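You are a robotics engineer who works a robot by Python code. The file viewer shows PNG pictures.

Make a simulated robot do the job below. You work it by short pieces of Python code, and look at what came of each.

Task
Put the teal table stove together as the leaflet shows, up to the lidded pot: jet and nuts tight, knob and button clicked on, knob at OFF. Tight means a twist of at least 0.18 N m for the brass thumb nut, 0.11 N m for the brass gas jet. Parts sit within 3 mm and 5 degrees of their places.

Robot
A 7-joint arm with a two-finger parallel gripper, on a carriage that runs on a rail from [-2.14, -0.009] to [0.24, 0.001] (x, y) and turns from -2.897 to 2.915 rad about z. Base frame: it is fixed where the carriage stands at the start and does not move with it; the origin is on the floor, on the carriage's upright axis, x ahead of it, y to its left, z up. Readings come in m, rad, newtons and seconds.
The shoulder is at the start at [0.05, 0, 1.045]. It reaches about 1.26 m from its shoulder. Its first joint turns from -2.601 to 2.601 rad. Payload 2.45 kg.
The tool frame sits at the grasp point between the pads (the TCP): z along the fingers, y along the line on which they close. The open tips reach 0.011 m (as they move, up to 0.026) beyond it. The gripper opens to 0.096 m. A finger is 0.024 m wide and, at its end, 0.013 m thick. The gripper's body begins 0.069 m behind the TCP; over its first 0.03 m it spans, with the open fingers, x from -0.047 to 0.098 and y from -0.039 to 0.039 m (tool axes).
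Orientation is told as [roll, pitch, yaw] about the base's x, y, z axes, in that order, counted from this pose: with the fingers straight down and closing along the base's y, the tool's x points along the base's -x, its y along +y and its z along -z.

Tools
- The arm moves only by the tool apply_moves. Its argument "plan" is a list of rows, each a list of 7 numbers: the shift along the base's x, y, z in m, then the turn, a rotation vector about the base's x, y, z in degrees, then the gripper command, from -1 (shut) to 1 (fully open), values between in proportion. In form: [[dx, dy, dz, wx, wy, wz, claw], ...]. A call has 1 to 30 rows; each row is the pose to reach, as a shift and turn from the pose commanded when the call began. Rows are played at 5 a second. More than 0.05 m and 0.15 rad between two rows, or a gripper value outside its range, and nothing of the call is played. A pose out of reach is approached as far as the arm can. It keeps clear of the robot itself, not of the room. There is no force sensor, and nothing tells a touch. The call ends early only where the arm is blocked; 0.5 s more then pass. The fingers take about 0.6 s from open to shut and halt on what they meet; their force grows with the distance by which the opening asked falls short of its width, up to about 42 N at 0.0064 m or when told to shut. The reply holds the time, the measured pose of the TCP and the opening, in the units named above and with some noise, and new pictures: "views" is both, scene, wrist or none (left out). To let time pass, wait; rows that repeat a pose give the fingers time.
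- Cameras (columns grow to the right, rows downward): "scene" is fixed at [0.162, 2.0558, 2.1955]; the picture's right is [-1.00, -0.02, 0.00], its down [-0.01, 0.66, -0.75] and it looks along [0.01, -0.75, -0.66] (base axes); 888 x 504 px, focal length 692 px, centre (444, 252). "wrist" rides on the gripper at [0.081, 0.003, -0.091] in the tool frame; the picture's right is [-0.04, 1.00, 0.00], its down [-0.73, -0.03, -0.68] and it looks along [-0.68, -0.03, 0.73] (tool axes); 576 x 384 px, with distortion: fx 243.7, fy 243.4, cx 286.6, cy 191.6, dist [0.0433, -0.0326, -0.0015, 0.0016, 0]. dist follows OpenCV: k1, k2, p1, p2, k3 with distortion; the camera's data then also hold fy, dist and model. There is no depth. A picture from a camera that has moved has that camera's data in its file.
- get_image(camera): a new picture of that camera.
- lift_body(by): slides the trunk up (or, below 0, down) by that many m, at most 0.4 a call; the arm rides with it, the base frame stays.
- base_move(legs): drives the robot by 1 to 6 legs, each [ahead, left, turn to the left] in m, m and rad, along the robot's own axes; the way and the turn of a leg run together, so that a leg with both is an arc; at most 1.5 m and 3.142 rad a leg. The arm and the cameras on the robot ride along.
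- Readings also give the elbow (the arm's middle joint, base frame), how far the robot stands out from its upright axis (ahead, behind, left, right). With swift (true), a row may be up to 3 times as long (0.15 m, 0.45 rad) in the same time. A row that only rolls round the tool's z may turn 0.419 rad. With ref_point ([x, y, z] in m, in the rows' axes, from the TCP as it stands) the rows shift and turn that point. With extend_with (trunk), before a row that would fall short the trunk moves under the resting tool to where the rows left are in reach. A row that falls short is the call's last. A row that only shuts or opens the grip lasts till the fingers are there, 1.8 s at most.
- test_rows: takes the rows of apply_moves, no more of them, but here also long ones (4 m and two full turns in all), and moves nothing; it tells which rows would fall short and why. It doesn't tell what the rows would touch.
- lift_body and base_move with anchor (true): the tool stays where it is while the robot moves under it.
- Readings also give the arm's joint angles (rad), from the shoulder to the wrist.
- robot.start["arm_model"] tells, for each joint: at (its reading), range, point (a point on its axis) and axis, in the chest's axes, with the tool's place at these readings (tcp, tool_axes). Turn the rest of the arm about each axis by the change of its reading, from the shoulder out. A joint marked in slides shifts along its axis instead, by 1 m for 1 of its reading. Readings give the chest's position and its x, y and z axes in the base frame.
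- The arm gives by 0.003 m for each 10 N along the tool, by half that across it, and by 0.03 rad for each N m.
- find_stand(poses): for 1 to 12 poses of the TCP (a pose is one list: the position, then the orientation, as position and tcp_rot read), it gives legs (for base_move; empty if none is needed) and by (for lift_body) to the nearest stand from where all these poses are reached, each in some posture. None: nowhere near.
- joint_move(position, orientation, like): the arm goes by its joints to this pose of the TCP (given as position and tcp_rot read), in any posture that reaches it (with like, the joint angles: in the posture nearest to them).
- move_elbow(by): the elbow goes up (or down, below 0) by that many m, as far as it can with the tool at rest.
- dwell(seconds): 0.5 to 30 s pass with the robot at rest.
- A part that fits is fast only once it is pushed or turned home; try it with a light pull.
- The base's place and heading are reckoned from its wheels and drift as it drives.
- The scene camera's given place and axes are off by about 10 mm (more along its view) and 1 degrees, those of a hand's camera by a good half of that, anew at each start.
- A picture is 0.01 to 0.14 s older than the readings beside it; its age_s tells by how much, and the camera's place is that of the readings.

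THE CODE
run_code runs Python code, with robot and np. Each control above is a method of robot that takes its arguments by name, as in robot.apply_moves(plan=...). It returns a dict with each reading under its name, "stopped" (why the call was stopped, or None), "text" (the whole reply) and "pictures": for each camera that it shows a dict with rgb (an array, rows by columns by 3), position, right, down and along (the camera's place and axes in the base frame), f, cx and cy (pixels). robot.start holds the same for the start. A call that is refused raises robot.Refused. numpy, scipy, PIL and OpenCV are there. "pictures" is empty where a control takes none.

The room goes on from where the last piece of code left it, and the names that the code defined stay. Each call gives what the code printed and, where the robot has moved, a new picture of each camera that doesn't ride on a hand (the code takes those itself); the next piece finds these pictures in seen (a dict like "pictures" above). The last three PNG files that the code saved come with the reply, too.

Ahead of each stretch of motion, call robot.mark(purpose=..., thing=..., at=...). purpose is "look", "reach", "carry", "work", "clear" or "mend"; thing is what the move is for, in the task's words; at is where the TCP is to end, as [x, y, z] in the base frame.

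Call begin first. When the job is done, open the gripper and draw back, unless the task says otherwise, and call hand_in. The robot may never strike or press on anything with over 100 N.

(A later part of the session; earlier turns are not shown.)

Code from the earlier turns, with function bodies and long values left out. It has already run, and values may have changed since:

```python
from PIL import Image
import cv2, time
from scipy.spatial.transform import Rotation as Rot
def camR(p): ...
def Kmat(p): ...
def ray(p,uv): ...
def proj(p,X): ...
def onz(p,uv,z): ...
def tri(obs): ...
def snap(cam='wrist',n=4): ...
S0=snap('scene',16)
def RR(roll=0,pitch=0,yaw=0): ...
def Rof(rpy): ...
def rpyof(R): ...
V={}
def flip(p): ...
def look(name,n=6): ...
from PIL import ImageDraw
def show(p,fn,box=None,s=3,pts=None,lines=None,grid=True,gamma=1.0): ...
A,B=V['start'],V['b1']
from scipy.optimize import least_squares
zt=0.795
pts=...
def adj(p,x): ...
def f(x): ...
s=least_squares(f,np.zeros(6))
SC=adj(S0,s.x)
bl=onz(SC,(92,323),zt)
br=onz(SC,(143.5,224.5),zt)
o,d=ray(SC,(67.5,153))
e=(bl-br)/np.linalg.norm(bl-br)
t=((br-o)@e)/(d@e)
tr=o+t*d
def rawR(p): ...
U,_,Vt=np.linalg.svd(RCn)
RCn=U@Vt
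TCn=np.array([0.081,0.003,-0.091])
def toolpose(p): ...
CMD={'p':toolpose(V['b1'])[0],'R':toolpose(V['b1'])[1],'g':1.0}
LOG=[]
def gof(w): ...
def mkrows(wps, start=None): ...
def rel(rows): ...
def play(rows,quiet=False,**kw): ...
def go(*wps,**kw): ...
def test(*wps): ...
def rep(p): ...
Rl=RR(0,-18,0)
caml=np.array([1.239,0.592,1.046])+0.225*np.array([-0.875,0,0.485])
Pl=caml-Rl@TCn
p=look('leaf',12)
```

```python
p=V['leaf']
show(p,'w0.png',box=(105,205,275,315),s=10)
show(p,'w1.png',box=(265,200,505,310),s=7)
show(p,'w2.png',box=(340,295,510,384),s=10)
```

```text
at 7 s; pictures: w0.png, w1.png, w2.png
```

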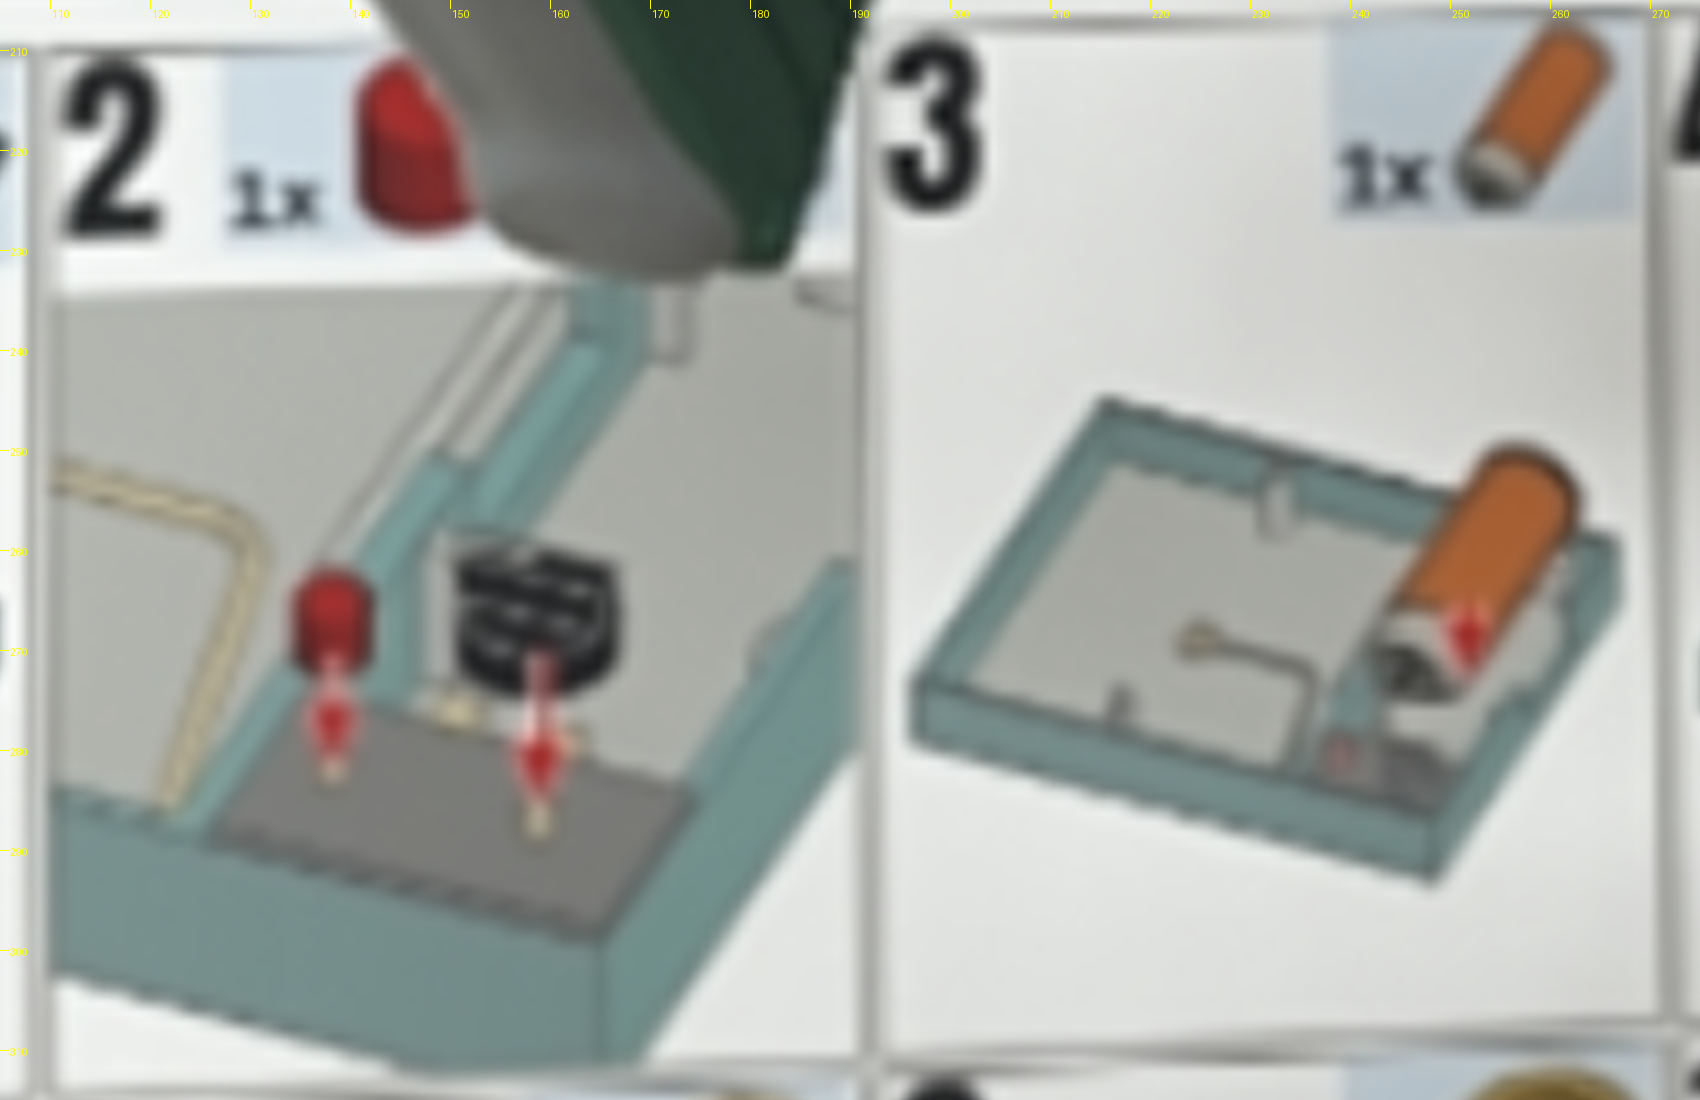

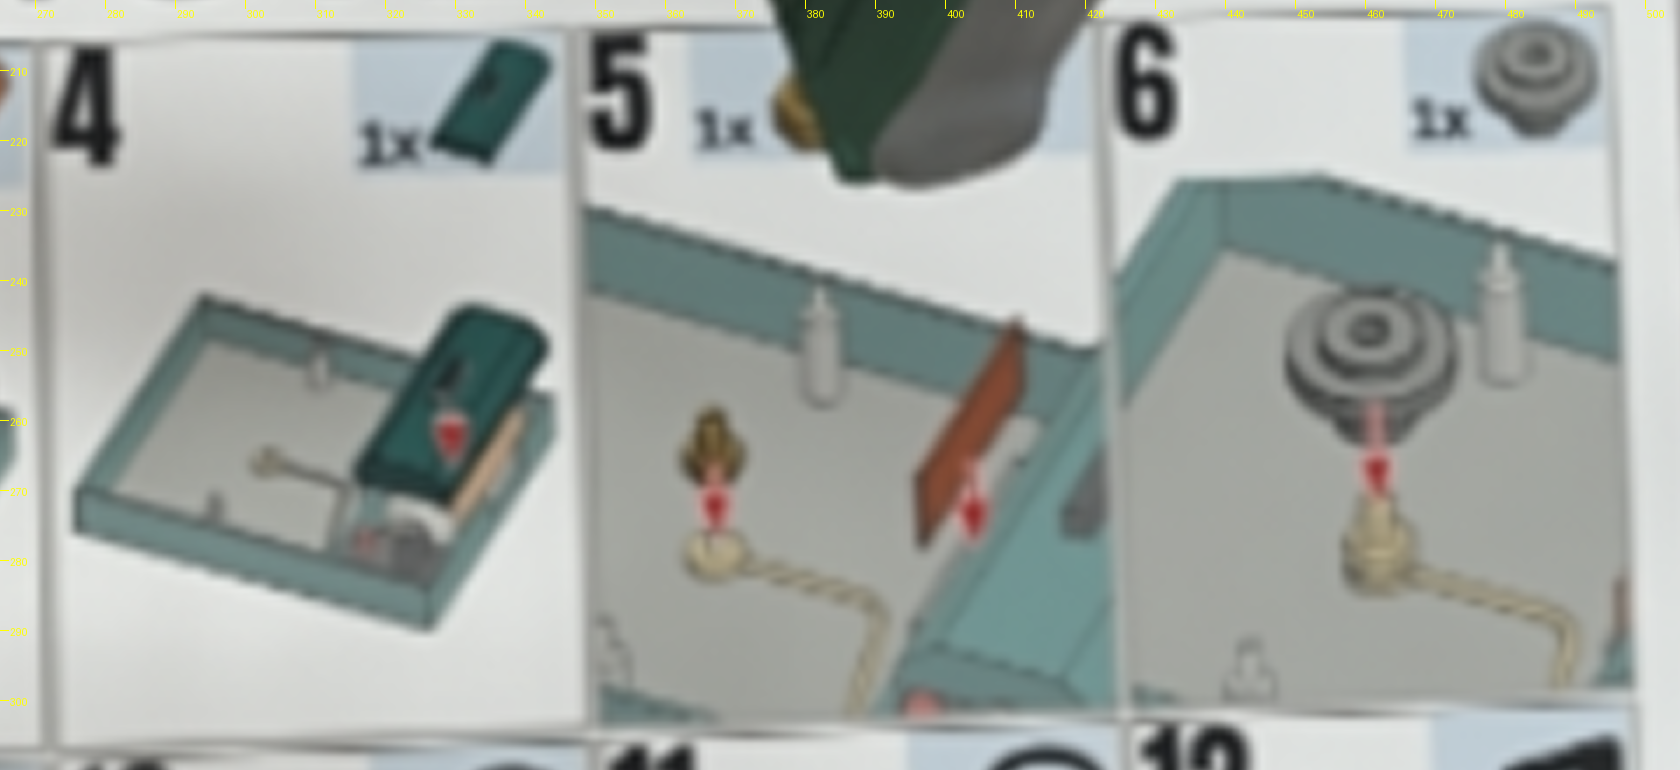

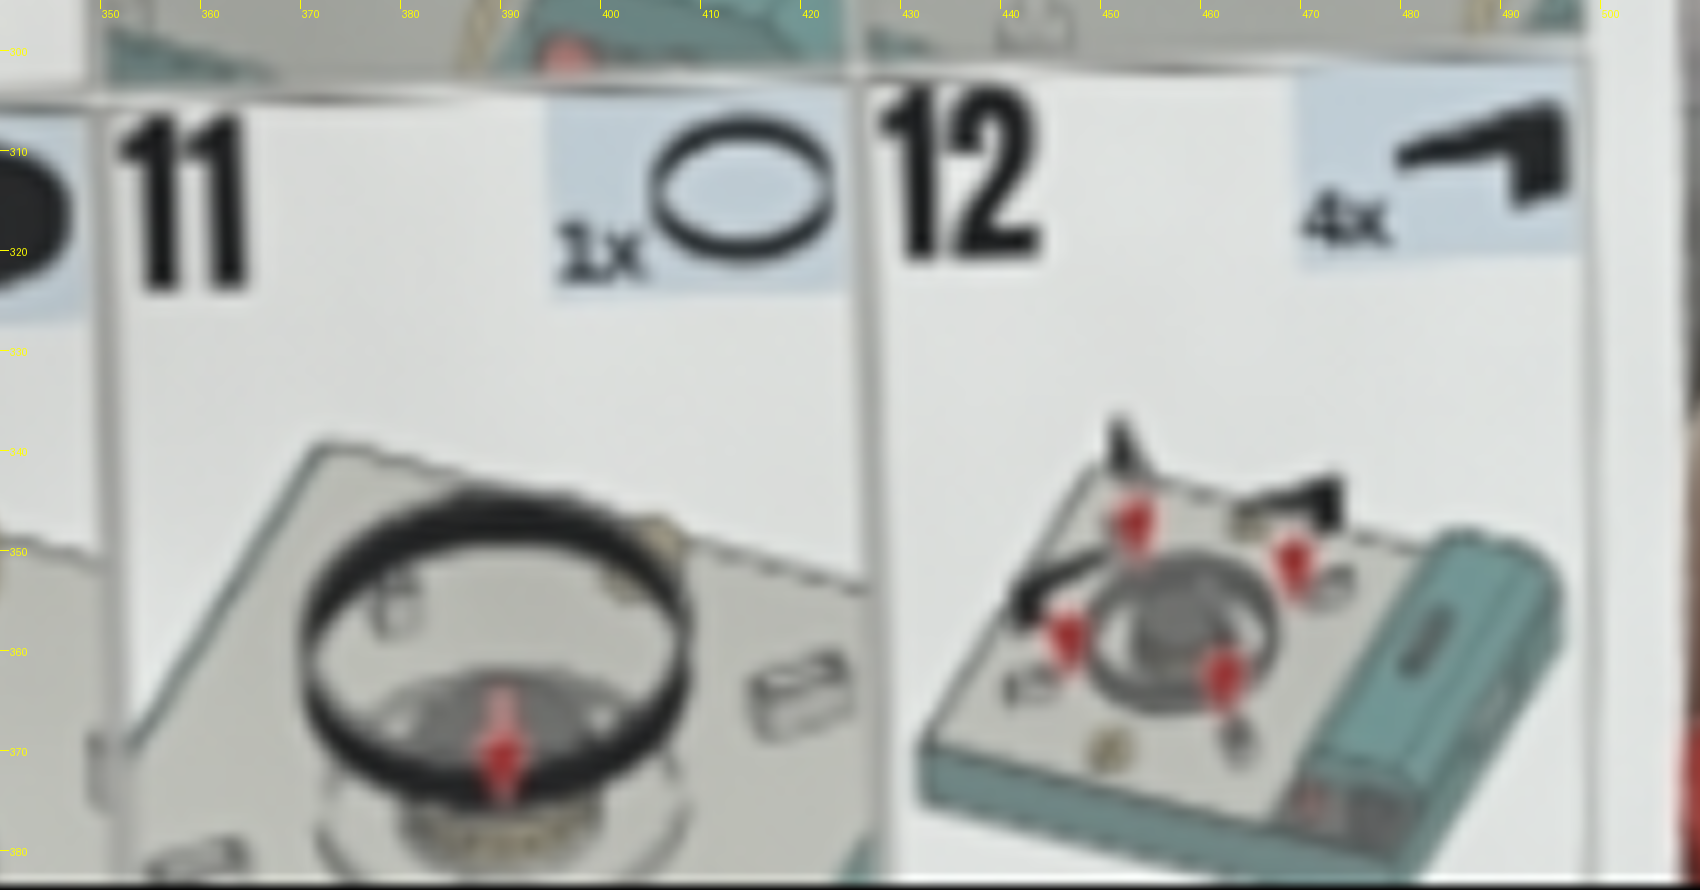

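```python
test(dict(p=[1.02,0.45,1.04],R=RR(0,-8,-45)),dict(p=[0.89,0.24,0.97],R=RR(0,0,-90)))
robot.mark(purpose='look',thing='stove body',at=[0.89,0.24,0.97])
go(dict(p=[1.02,0.45,1.04],R=RR(0,-8,-45)),dict(p=[0.89,0.24,0.97],R=RR(0,0,-90)))
p=look('st2',8); rep(p); show(p,'w0.png')
```

```text
every row is in reach
t 10.1 cmd [0.89 0.24 0.97] [  0.   0. -90.] read [0.8911, 0.2357, 0.9731] [ -0.06   0.06 -89.9 ] w 0.0958 q [-0.347, 1.778, 0.119, 0.12, 0.0, -1.778, 1.918]
cam-derived [0.8922 0.2371 0.9714] [  0.06  -0.02 -89.89] minus cmd mm [ 2.16 -2.94  1.43] deg [-0.02 -0.06  0.11] spread [0. 0. 0.]
at 10 s; pictures: scene, w0.png
```

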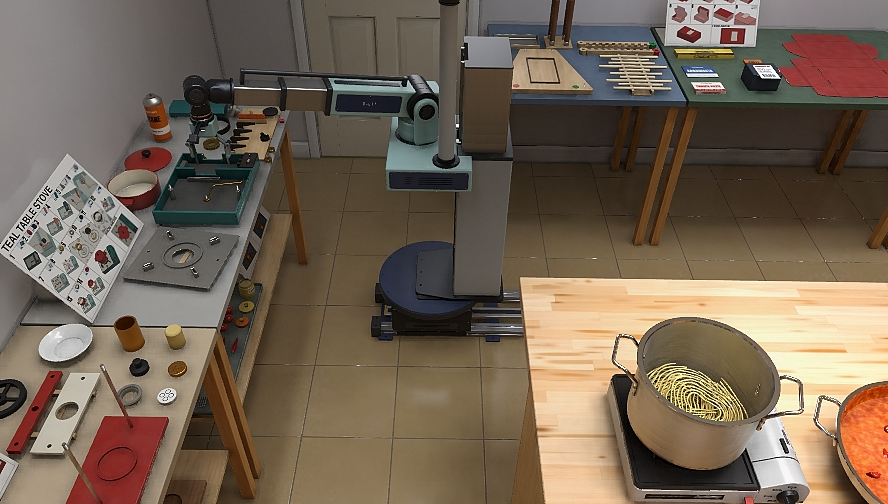

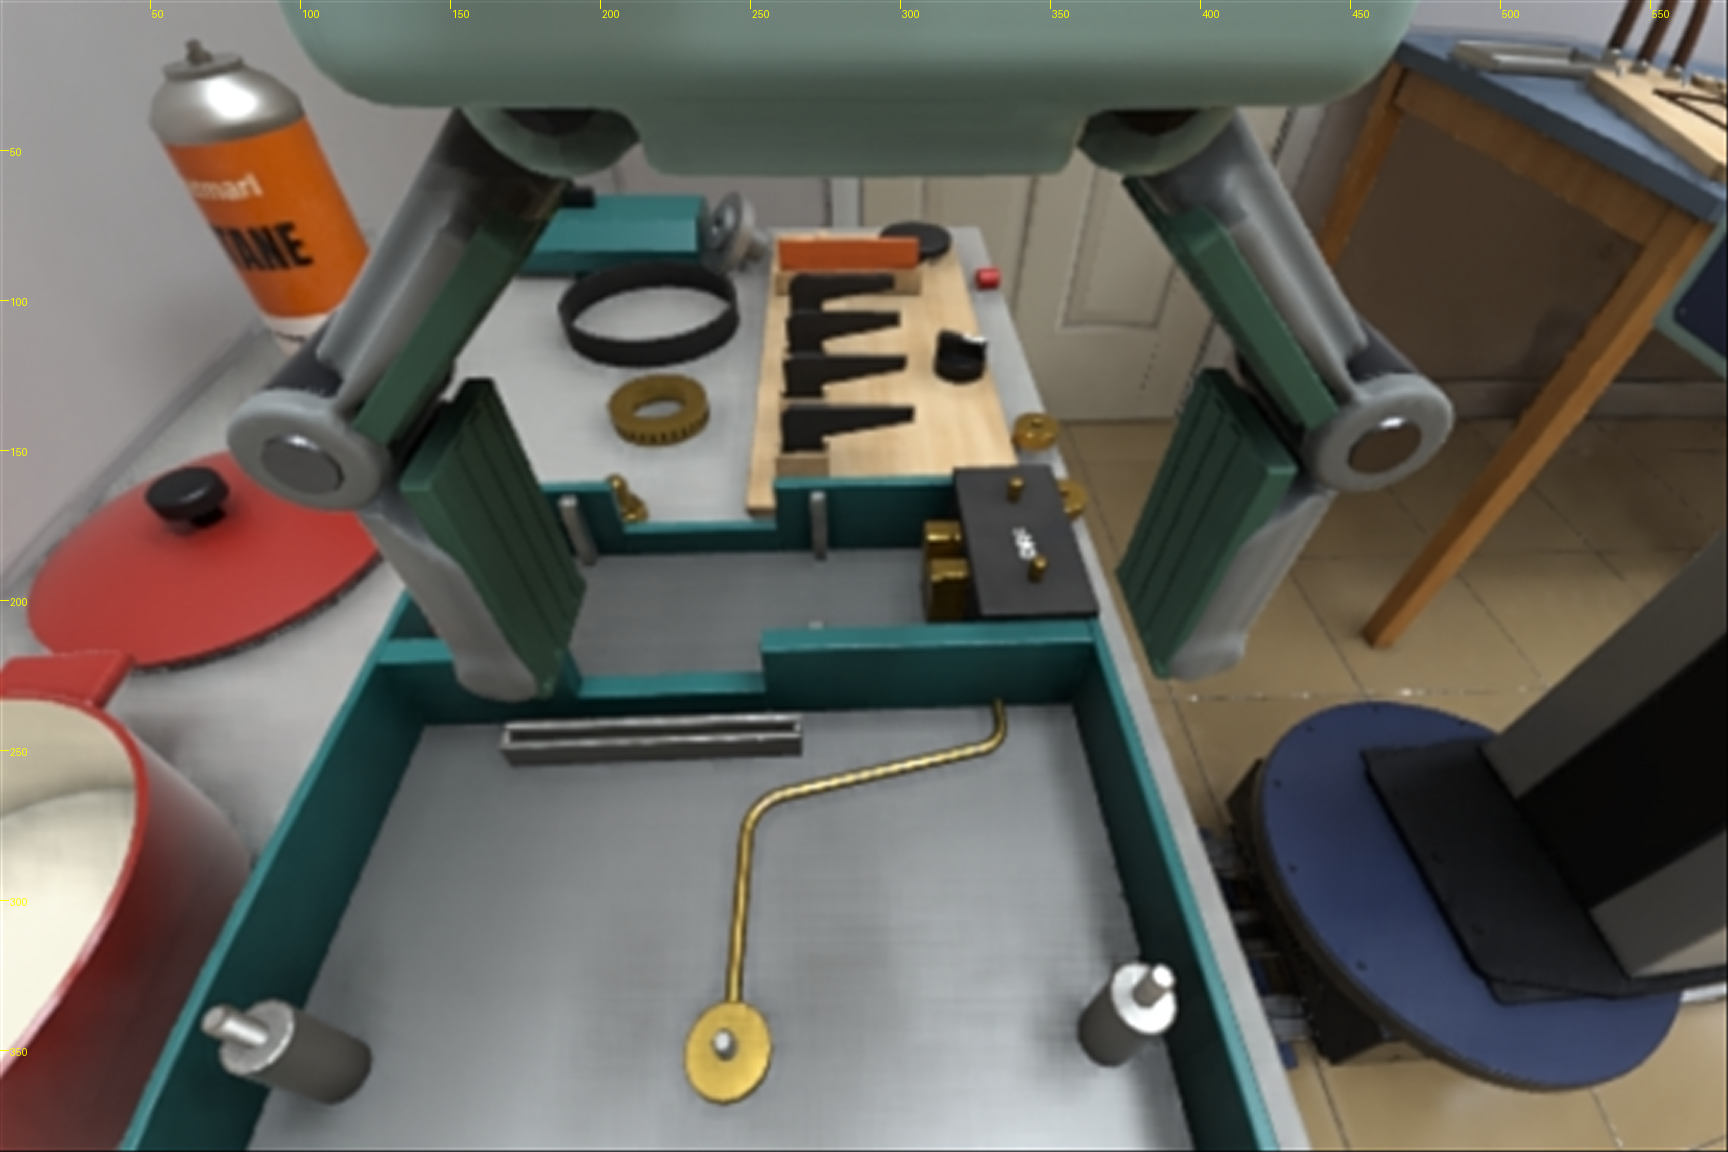

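```python
AM=robot.start['arm_model']
def fk(q,chest=None,axes=None):
    T=np.eye(4)
    for i in range(7):
        a=np.array(AM['axis'][i],float); a/=np.linalg.norm(a); pt=np.array(AM['point'][i]); d=q[i]-AM['at'][i]
        Ti=np.eye(4)
        if AM['slides'][i]: Ti[:3,3]=a*d
        else: Ri=Rot.from_rotvec(a*d).as_matrix(); Ti[:3,:3]=Ri; Ti[:3,3]=pt-Ri@pt
        T=T@Ti
    p=T[:3,:3]@np.array(AM['tcp'])+T[:3,3]; R=T[:3,:3]@np.array(AM['tool_axes']).T
    if chest is not None:
        C=np.array(axes).T; p=np.array(chest)+C@p; R=C@R
    return p,R
for c,r in LOG:
    p,R=fk(r['joint angles'],r['chest position'],r['chest axes']); print(c['p'],'fk',p,np.degrees(rpyof(R)).round(2),'read',r['position'],r['chest position'],r['chest axes'][0],r['robot x, y, heading'])
p=look('tmp',4); rep(p)
print(np.abs(p['rgb'].astype(int)-V['st2']['rgb']).mean())
```

```text
[0.87 0.14 0.99] fk [0.8677 0.1408 0.9902] [-0.17 -0.04 -0.03] read [0.8682, 0.1399, 0.9893] [0.1979, 0.0027, 1.0459] [1.0, 0.0022, 0.0] [0.2004, 0.0014, -0.002]
[1.1473 0.589  1.0936] fk [1.1501 0.5896 1.0924] [ -0.36 -17.81  -0.01] read [1.1508, 0.5882, 1.0919] [0.1978, 0.0026, 1.0459] [1.0, 0.0022, 0.0001] [0.2004, 0.0014, -0.002]
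[0.89 0.24 0.97] fk [0.8908 0.237  0.973 ] [ -0.    -0.01 -89.88] read [0.8911, 0.2357, 0.9731] [0.198, 0.0028, 1.0459] [1.0, 0.0023, -0.0001] [0.2004, 0.0014, -0.002]
cam-derived [0.8922 0.2371 0.9714] [  0.06  -0.02 -89.89] minus cmd mm [ 2.16 -2.94  1.43] deg [-0.02 -0.06  0.11] spread [0. 0. 0.]
1.6493522738233024
at 10 s; pictures: none, as the robot has not moved
```

```python
def montage(items,fn,h=12,s=14,cols=5,gamma=0.8):
    n=len(items); rows=(n+cols-1)//cols; W=2*h*s
    I=Image.new('RGB',(cols*(W+6),rows*(W+6)))
    for i,it in enumerate(items):
        vn,(u,v)=it[0],it[1]; p=V[vn] if isinstance(vn,str) else vn
        M=np.array([[s,0,-(u-h)*s],[0,s,-(v-h)*s]],float)
        out=cv2.warpAffine(p['rgb'],M,(W,W),flags=cv2.INTER_CUBIC); out=(255*(out/255.)**gamma).astype(np.uint8)
        J=Image.fromarray(out); d=ImageDraw.Draw(J); c=h*s
        d.line([(c-4,c),(c+4,c)],fill=(0,255,0)); d.line([(c,c-4),(c,c+4)],fill=(0,255,0))
        for k in range(-h,h+1):
            L=8 if k%5==0 else 4
            d.line([(c+k*s,0),(c+k*s,L)],fill=(255,255,0)); d.line([(0,c+k*s),(L,c+k*s)],fill=(255,255,0))
        if len(it)>3:
            for a,b in np.atleast_2d(it[3]):
                a=(a-u+h)*s;b=(b-v+h)*s; d.line([(a-4,b-4),(a+4,b+4)],fill=(255,0,255)); d.line([(a-4,b+4),(a+4,b-4)],fill=(255,0,255))
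        d.text((12,W-14),f"{vn if isinstance(vn,str) else ''} {it[2] if len(it)>2 else ''} {u:.1f},{v:.1f}",fill=(255,255,0))
        I.paste(J,((i%cols)*(W+6),(i//cols)*(W+6)))
    I.save(fn)
F={'jstud':{'st1':(166.5,258),'st2':(240.7,347)},
 'fstud':{'st1':(97.5,371),'st2':(387.3,325.7)},
 'bstem':{'st1':(302,363),'st2':(346.3,187.5),'start':(17.5,246)},
 'kstem':{'st1':(366.5,359.3),'st2':(339,161.5),'start':(56.3,245)},
 'pan_fr':{'st1':(385,327),'st2':(318,156),'start':(91.5,232.7)},
 'pan_nr':{'st2':(350.5,155),'start':(72.5,265.5)},
 'rstud':{'st2':(72,340.5),'start':(23,141)},
 'jet':{'st1':(365,201.5),'st2':(205.5,160.5),'b1':(122.5,268.5)},
 'brd_fl':{'st1':(375.3,249.3),'b1':(108,329.7)},
 'brd_fr':{'start':(364,194.2),'b1':(408.3,315)},
 'nut1':{'start':(166,295.7),'st2':(345.5,141.5)},
 'peg':{'start':(347.5,206),'b1':(388.6,354.5)},
 'bodyc':{'st1':(337,163),'b1':(102,224)},
 'lidk':{'start':(183.5,109),'st1':(333,122),'st2':(62,162.5)},
 'white':{'start':(221.5,263.5),'st1':(566.5,366),'st2':(325,113)},
 }
its=[(v,uv,k) for k in F for v,uv in F[k].items()]
montage(its[:20],'w0.png'); montage(its[20:],'w1.png')
show(V['leaf'],'w2.png',box=(120,110,450,240),s=5,gamma=0.6)
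```

```text
at 10 s; pictures: w0.png, w1.png, w2.png
```

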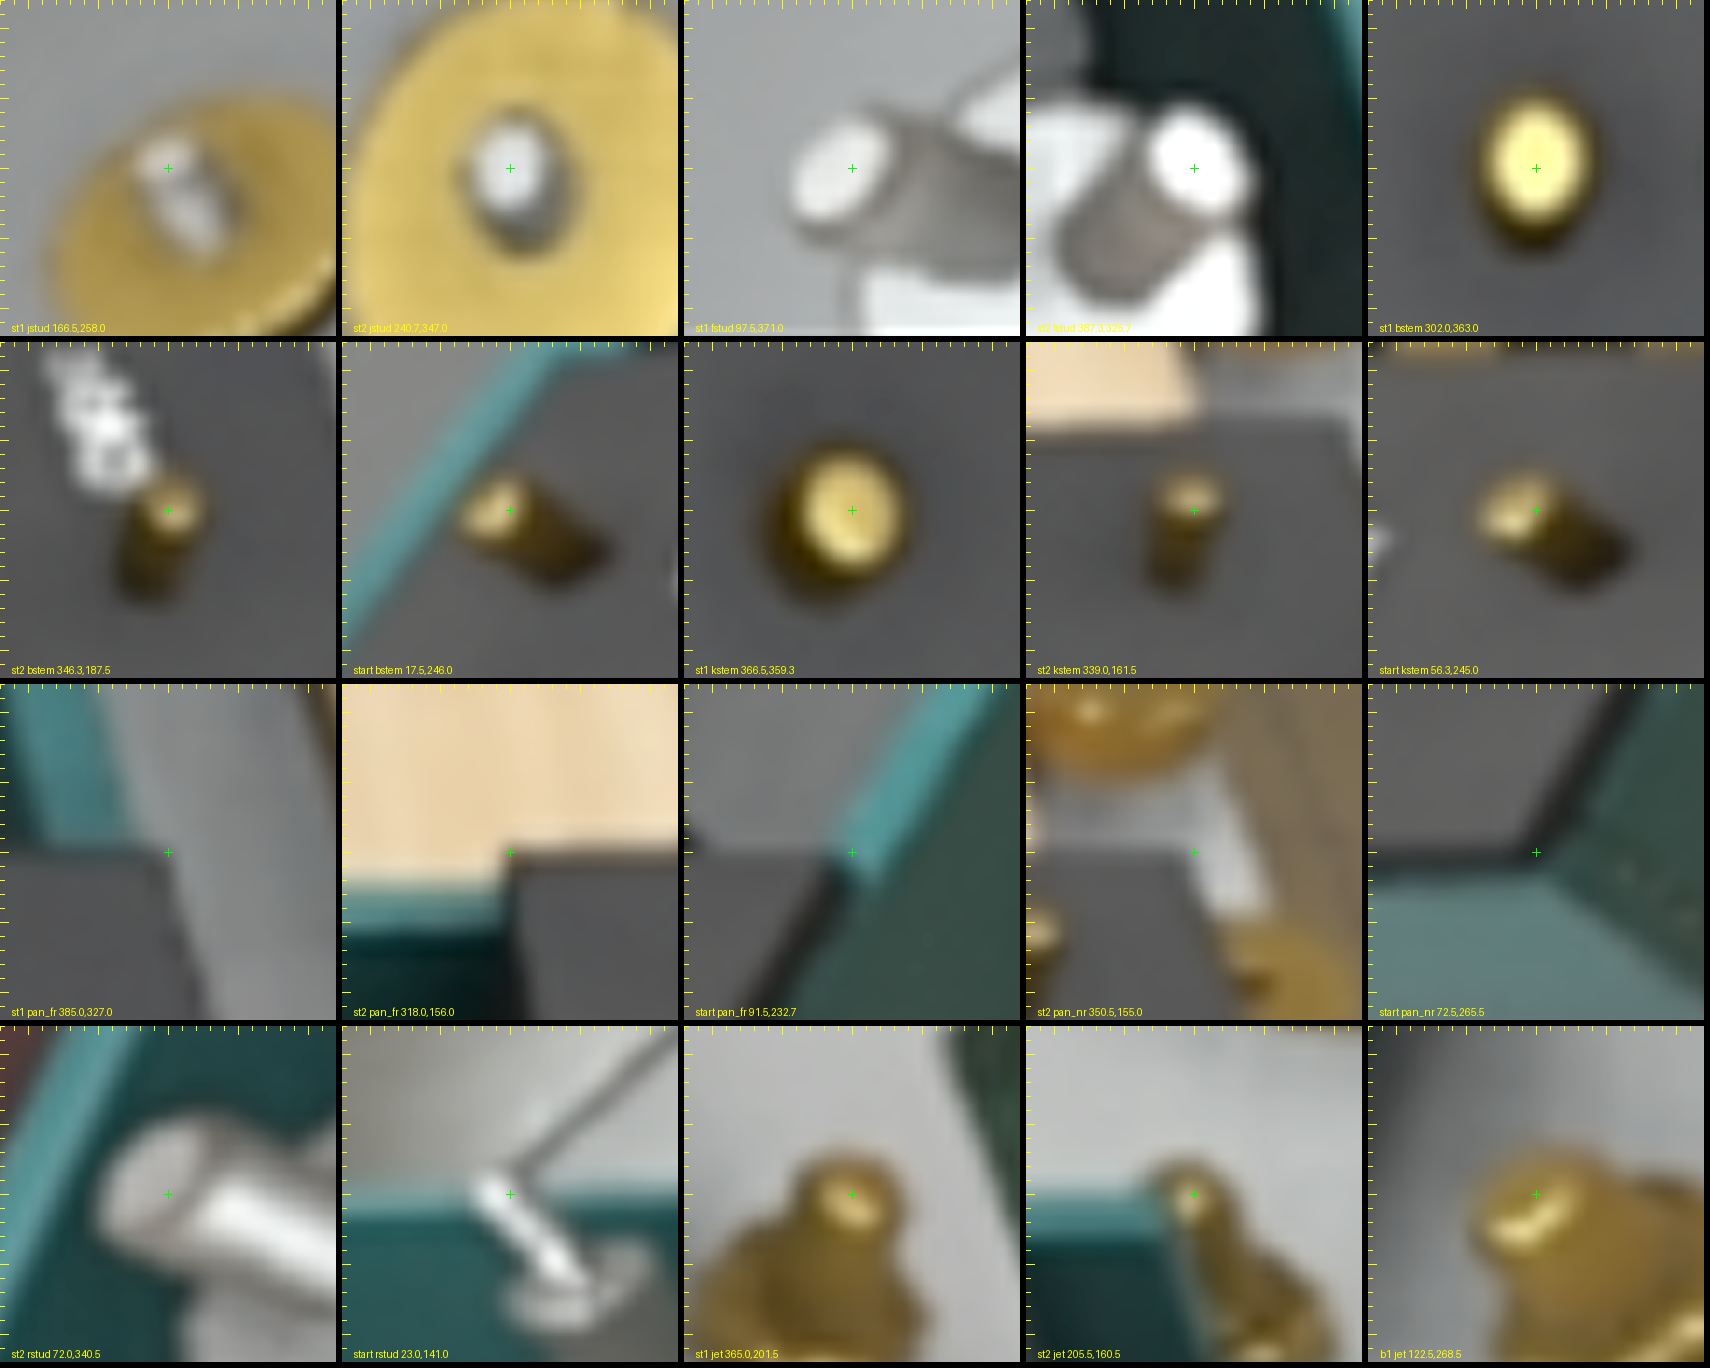

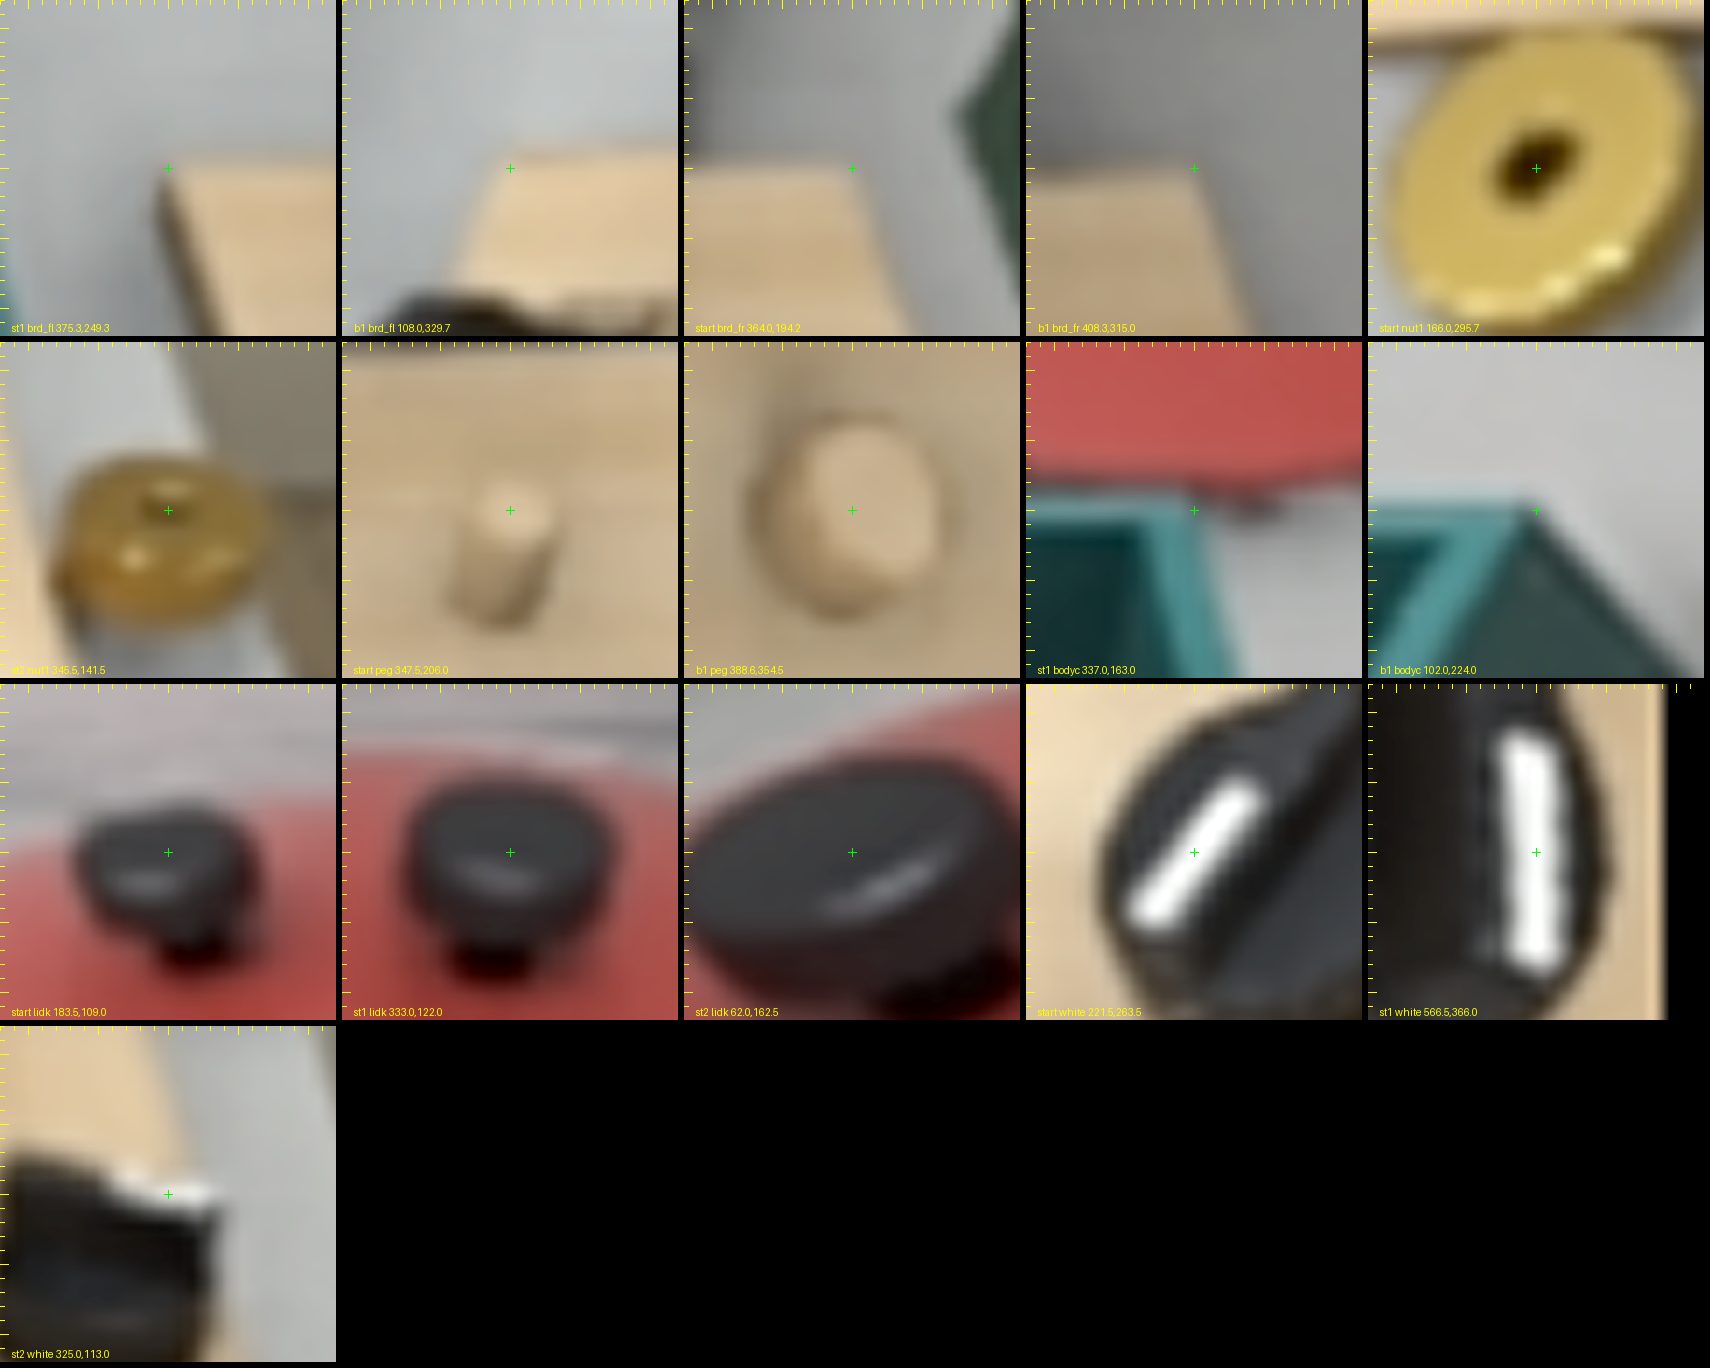

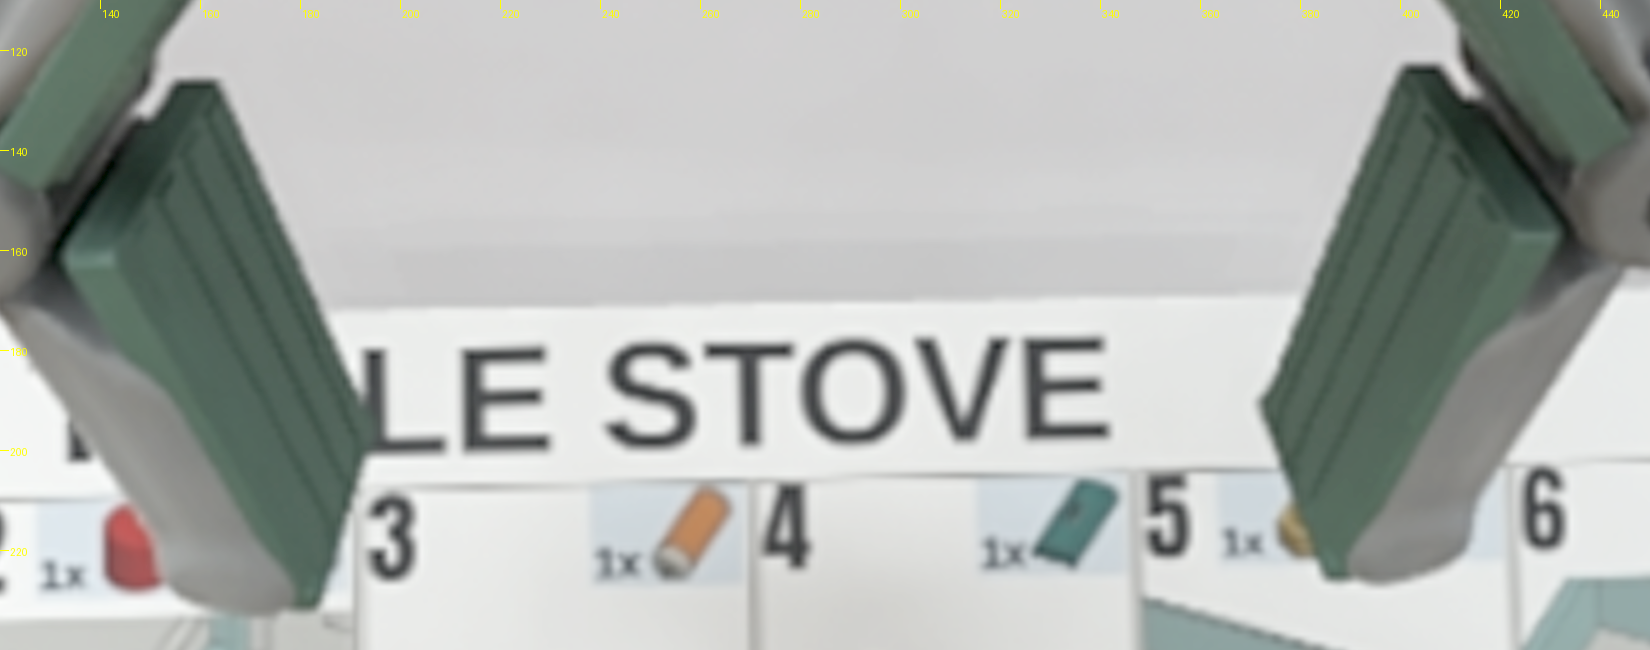

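```python
F={'jstud':{'st1':(166.4,257.3),'st2':(240.6,346.8)},
 'fstud':{'st1':(96.5,371.3),'st2':(387.6,325.1)},
 'bstem':{'st1':(302,362.4),'st2':(346.5,187.2),'start':(16.4,245.8)},
 'kstem':{'st1':(366.4,359.3),'st2':(338.8,160.5),'start':(55.1,244.7)},
 'pan_fr':{'st1':(384.8,326.7),'st2':(317.6,155.8),'start':(90.3,232.6)},
 'pan_nr':{'st2':(350.2,154.7),'start':(71.2,265.2)},
 'rstud':{'st2':(70.9,339.8),'start':(22,140.3)},
 'jet':{'st1':(364.7,200.9),'st2':(204.9,159.8),'b1':(121.6,268.5)},
 'brd_fl':{'st1':(375.3,248.8),'b1':(107.5,328.6)},
 'brd_fr':{'start':(364,193.8),'b1':(408.3,314.9)},
 'nut1':{'start':(166,295.7),'st2':(345.5,141.1)},
 'peg':{'start':(347.7,206),'b1':(390,353.9)},
 'bodyc':{'st1':(336.8,161.7),'b1':(101.6,223.5)},
 'lidk':{'start':(182.7,108.8),'st1':(333,120.7),'st2':(61.3,162.1)},
 'white':{'start':(221.5,263.7),'st1':(566.2,366),'st2':(324.5,112.6)},
 }
PAD=[((-1,1,0),(163.5,126)),((-1,1,1),(195,195.5)),((1,1,1),(183.7,231.8)),((1,1,0),(142.5,162)),
     ((-1,-1,0),(400.6,122.8)),((-1,-1,1),(371.5,190.3)),((1,-1,1),(384.5,226)),((1,-1,0),(422,157))]
CAL=np.zeros(6); DV={}
def mkcam(p,tp,tR,cal):
    q=dict(p); Rc=tR@Rot.from_rotvec(cal[:3]).as_matrix()@RCn
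    q['right'],q['down'],q['along']=Rc.T; q['position']=tp+tR@(TCn+cal[3:6]); q['tp']=tp; q['tR']=tR; return q
def C(name,cal=None,dv=None):
    p=V[name]; cal=CAL if cal is None else cal
    tp,tR=toolpose(p); dv=DV.get(name,np.zeros(6)) if dv is None else dv
    return mkcam(p,tp+dv[3:],Rot.from_rotvec(dv[:3]).as_matrix()@tR,cal)
def CT(name,cal=None): return mkcam(V[name],np.zeros(3),np.eye(3),CAL if cal is None else cal)
PTS={}
def bundle(sp=0.0004,sr=0.0008,verbose=True,usepad=True):
    global CAL,PADP
    views=sorted({v for k in F for v in F[k]}); keys=[k for k in F if len(F[k])>1]
    X0=np.array([tri([(C(v),uv) for v,uv in F[k].items()])[0] for k in keys])
    nv=len(views)
    def f(x):
        cal=x[:6]; pad=x[6:9]; dv=x[9:9+6*nv].reshape(nv,6); X=x[9+6*nv:].reshape(-1,3); res=[]
        for i,v in enumerate(views):
            c=C(v,cal,dv[i]); idx=[j for j,k in enumerate(keys) if v in F[k]]
            res.append(((proj(c,X[idx])-np.array([F[keys[j]][v] for j in idx]))/0.35).ravel())
        c=CT('leaf',cal)
        P=np.array([[a*pad[0]/2,b*0.0479,pad[1] if t else pad[2]] for (a,b,t),uv in PAD])
        res.append(((proj(c,P)-np.array([uv for _,uv in PAD]))/(0.5 if usepad else 50)).ravel())
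        res+= [cal[:3]/0.01,cal[3:]/0.005,[(pad[0]-0.023)/0.002,(pad[1]-0.011)/0.0007,(pad[2]+0.03)/0.1]]
        for i,v in enumerate(views): res+=[dv[i,:3]/(0.002 if v=='start' else sr),dv[i,3:]/(np.array([0.003,0.002,sp]) if v=='start' else sp)]
        return np.concatenate(res)
    x0=np.r_[CAL,0.023,0.011,-0.03,np.zeros(6*nv),X0.ravel()]
    s=least_squares(f,x0,x_scale=0.001,loss='soft_l1',f_scale=2)
    cov=np.linalg.inv(s.jac.T@s.jac); sd=np.sqrt(np.diag(cov))
    CAL=s.x[:6].copy(); PADP=s.x[6:9]
    for i,v in enumerate(views): DV[v]=s.x[9+6*i:15+6*i].copy()
    X=s.x[9+6*nv:].reshape(-1,3); SD=sd[9+6*nv:].reshape(-1,3)
    for k,x in zip(keys,X): PTS[k]=x.copy()
    print('cal deg',np.degrees(CAL[:3]),'+-',np.degrees(sd[:3]),'mm',CAL[3:]*1e3,'+-',sd[3:6]*1e3,'pad',PADP,'cost',2*s.cost,len(s.fun)-len(s.x))
    if verbose:
        for v in views: print(v,np.degrees(DV[v][:3]).round(3),(DV[v][3:]*1e3).round(2))
        for k,x,e in zip(keys,X,SD): print(k,x,(e*1e3).round(1),{v:tuple((proj(C(v),x)[0]-uv).round(1).tolist()) for v,uv in F[k].items()})
        c=CT('leaf'); P=np.array([[a*PADP[0]/2,b*0.0479,PADP[1] if t else PADP[2]] for (a,b,t),uv in PAD]); print((proj(c,P)-np.array([uv for _,uv in PAD])).round(1).tolist())
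bundle(usepad=False,verbose=False)
bundle()
```

```text
cal deg [ 0.5407 -0.7444 -0.2464] +- [0.1033 0.1239 0.1442] mm [-0.4589 -2.5744  0.239 ] +- [0.9983 0.7421 4.8404] pad [ 0.023   0.011  -0.0357] cost 19.004206674085424 43
cal deg [ 0.4688 -0.4308 -0.1515] +- [0.0813 0.1076 0.1026] mm [-3.4751 -1.2071  5.4511] +- [0.2564 0.2737 0.7845] pad [ 0.0227  0.0109 -0.0313] cost 77.40371577269953 43
b1 [0.006 0.015 0.017] [-0.3   0.16 -0.04]
st1 [-0.017 -0.028 -0.065] [ 0.47 -0.65 -0.32]
st2 [-0.008  0.022  0.079] [-0.13  0.46  0.3 ]
start [ 0.088 -0.054 -0.078] [ 0.23 -1.36  0.06]
jstud [0.9287 0.2686 0.8256] [0.5 0.5 1.3] {'st1': (0.0, -0.1), 'st2': (0.1, 0.0)}
fstud [0.8212 0.2678 0.8691] [0.5 0.5 1. ] {'st1': (0.3, -0.3), 'st2': (0.5, 0.1)}
bstem [0.8219 0.1293 0.8644] [0.4 0.5 1. ] {'st1': (-0.1, 0.1), 'st2': (-0.3, -0.1), 'start': (-0.0, 0.0)}
kstem [0.8222 0.0832 0.8644] [0.4 0.5 1. ] {'st1': (-0.0, 0.0), 'st2': (-0.1, -0.1), 'start': (-0.0, 0.1)}
pan_fr [0.8449 0.0599 0.8541] [0.5 0.5 1. ] {'st1': (-0.2, 0.1), 'st2': (-0.2, -0.4), 'start': (0.1, 0.1)}
pan_nr [0.801  0.0594 0.8541] [0.6 0.7 1. ] {'st2': (-0.0, -0.0), 'start': (-0.0, 0.0)}
rstud [1.038  0.2689 0.8652] [0.8 0.6 1.2] {'st2': (0.2, 0.1), 'start': (0.1, -0.7)}
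jet [1.0077 0.0259 0.8216] [0.6 0.7 1.1] {'st1': (0.4, -0.1), 'st2': (-0.6, 0.2), 'b1': (-0.1, 0.4)}
brd_fl [0.9448 0.0245 0.8019] [0.6 0.6 1.1] {'st1': (0.0, 0.1), 'b1': (-0.0, -0.1)}
brd_fr [ 0.9475 -0.3274  0.8011] [1.1 1.4 2.4] {'start': (0.1, -0.0), 'b1': (-0.0, 0.0)}
nut1 [ 0.7802 -0.0365  0.808 ] [0.7 0.7 1.2] {'start': (0.0, -0.0), 'st2': (0.0, 0.0)}
peg [ 0.9063 -0.2865  0.8182] [0.8 1.  2. ] {'start': (-0.1, 0.0), 'b1': (0.1, -0.0)}
bodyc [1.0594 0.0603 0.8488] [0.8 0.7 1.2] {'st1': (0.0, 0.0), 'b1': (-0.0, -0.0)}
lidk [1.1959 0.0411 0.834 ] [1.1 0.9 1.4] {'start': (-0.1, 0.1), 'st1': (0.3, -0.1), 'st2': (-0.0, 0.1)}
white [ 0.8101 -0.1026  0.8262] [0.7 0.7 1.1] {'start': (0.1, 0.0), 'st1': (-0.1, 0.0), 'st2': (0.1, -0.2)}
[[0.7, -0.7], [-1.5, 0.2], [-1.6, 0.1], [0.9, -0.3], [-1.6, -0.4], [1.0, 1.4], [1.1, 0.4], [-0.6, -0.1]]
at 10 s; pictures: none, as the robot has not moved
```

```python
X,e=tri([(C('start'),(328.1,291.3)),(C('st2'),(329.3,92.5))]); print(X,e)
montage([('st2',(329.3,92.5),'btn'),('start',(328.1,291.3),'btn'),(S0,(281.9,120.8),'scene')],'w0.png',h=12,s=22,cols=3,gamma=0.7)
for uv in [(321.2,285.8),(331.6,282.6),(335.6,296),(324.6,299.8)]: print(onz(C('start'),uv,0.803))
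print(onz(C('start'),(328,305),0.795),onz(C('start'),(200,309),0.795))
```

```text
[ 0.7788 -0.2375  0.8018] [np.float64(0.0008655699047574685), np.float64(0.0008655699047574746)]
[ 0.7865 -0.2297  0.803 ]
[ 0.7902 -0.2439  0.803 ]
[ 0.7731 -0.2462  0.803 ]
[ 0.769  -0.2317  0.803 ]
[ 0.7654 -0.2363  0.795 ] [ 0.7671 -0.0771  0.795 ]
at 10 s; pictures: w0.png
```

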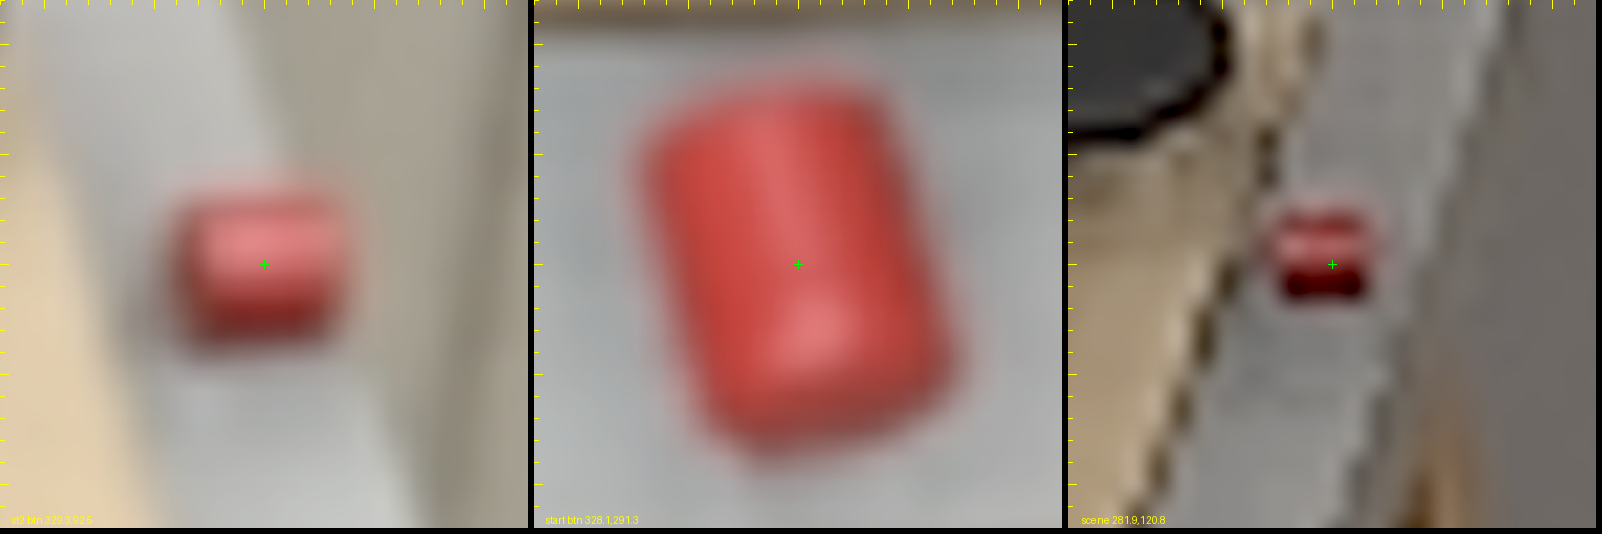

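```python
def smooth(wps,vmax=0.045,wmax=0.14,acc=0.014,r=0.04,vend=0.004):
    # flowing path through waypoints: corners rounded, speed eased in and out
    P=[dict(CMD)]
    for w in wps: P.append({'p':np.array(w.get('p',P[-1]['p']),float),'R':w.get('R',P[-1]['R']),'g':w.get('g',P[-1]['g']),'r':w.get('r',r),'rv':w.get('rv')})
    k=vmax/wmax
    rvs=[(np.array(P[i+1]['rv'],float) if P[i+1]['rv'] is not None else Rot.from_matrix(P[i+1]['R']@P[i]['R'].T).as_rotvec()) for i in range(len(P)-1)]
    for i in range(len(P)-1): P[i+1]['R']=Rot.from_rotvec(rvs[i]).as_matrix()@P[i]['R']
    L=[max(np.linalg.norm(P[i+1]['p']-P[i]['p']),k*np.linalg.norm(rvs[i]),1e-5) for i in range(len(P)-1)]
    S=np.r_[0,np.cumsum(L)]
    def lin(s):
        i=int(np.clip(np.searchsorted(S,s)-1,0,len(L)-1)); t=(s-S[i])/L[i]
        return P[i]['p']+(P[i+1]['p']-P[i]['p'])*t,Rot.from_rotvec(rvs[i]*t).as_matrix()@P[i]['R'],P[i]['g']+(P[i+1]['g']-P[i]['g'])*t
    def at(s):
        p,R,g=lin(s)
        for j in range(1,len(P)-1):
            rr=min(P[j]['r'],L[j-1]/2,L[j]/2)
            if rr>0 and abs(s-S[j])<rr:
                t=(s-S[j]+rr)/(2*rr); a=lin(S[j]-rr)[0]; b=lin(S[j]+rr)[0]; p=(1-t)**2*a+2*t*(1-t)*P[j]['p']+t*t*b
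        return p,R,g
    n=1
    while True:
        st=np.array([min(vmax,acc*1.5*(i+1),vend+acc*(n-1-i)) for i in range(n)])
        if st.sum()>=S[-1]: break
        n+=1
    ss=np.cumsum(st)*S[-1]/st.sum()
    rows=[at(s) for s in ss[:-1]]+[(P[-1]['p'],P[-1]['R'],P[-1]['g'])]
    return rows
def mv(*wps,quiet=False,extend_with=None,**kw):
    rows=smooth(wps,**kw)
    return play(rows,quiet=quiet,**({'extend_with':extend_with} if extend_with else {}))
def tst(*wps,**kw):
    rows=smooth(wps,**kw)
    if len(rows)>30: rows=[rows[int(round(i))] for i in np.linspace(0,len(rows)-1,30)]
    print(len(rows),robot.test_rows(plan=rel(rows))['text'])
def mark(purpose,thing,at): robot.mark(purpose=purpose,thing=thing,at=[float(a) for a in at])
Bc=np.array([0.7795,-0.2378,0.8025]); Rb=RR(0,-55,7); fb=Rb[:,2]
pre=Bc-fb*0.07
mark('reach','red button',pre)
r=robot.lift_body(by=0.15,anchor=True); print(r['text'])
p=look('st3'); rep(p)
tst(dict(p=[0.79,-0.08,0.95],R=RR(0,-25,-15),g=gof(0.05)),dict(p=pre,R=Rb,g=gof(0.03)),dict(p=Bc-fb*0.02))
```

```text
time_s: 12.8
position: [0.8915, 0.2359, 0.9715]
tcp_rot: [0.0, 0.003, -1.569]
grip_width: 0.0958
joint angles: [-0.347, 1.56, 0.112, 0.113, 0.0, -1.559, 1.918]
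elbow: [0.795, 0.2024, 1.1894]
trunk travel left (down, up): [-0.7, 0.01]
robot x, y, heading: [0.2004, 0.0014, -0.002]
stands out: [0.763, 2.549, 0.341, 0.218]
chest position: [0.1977, 0.0004, 1.195]
chest axes: [[1.0, 0.0022, 0.0], [-0.0022, 1.0, 0.0], [0.0, 0.0, 1.0]]
cam-derived [0.8908 0.2364 0.9716] [  0.1   -0.03 -89.77] minus cmd mm [ 0.77 -3.56  1.64] deg [-0.03 -0.1   0.23] spread [0. 0. 0.]
18 would fall short: row 11, 12, 13, 14, 15, 16, 17, 18 (row 11: joint 3, 4 at its end (1 is at the shoulder); short by 0.037 m and 0.122 rad; another posture of the arm reaches the last pose; with extend_with the robot looks for a place from which the rows are in reach)
at 13 s; pictures: scene
```

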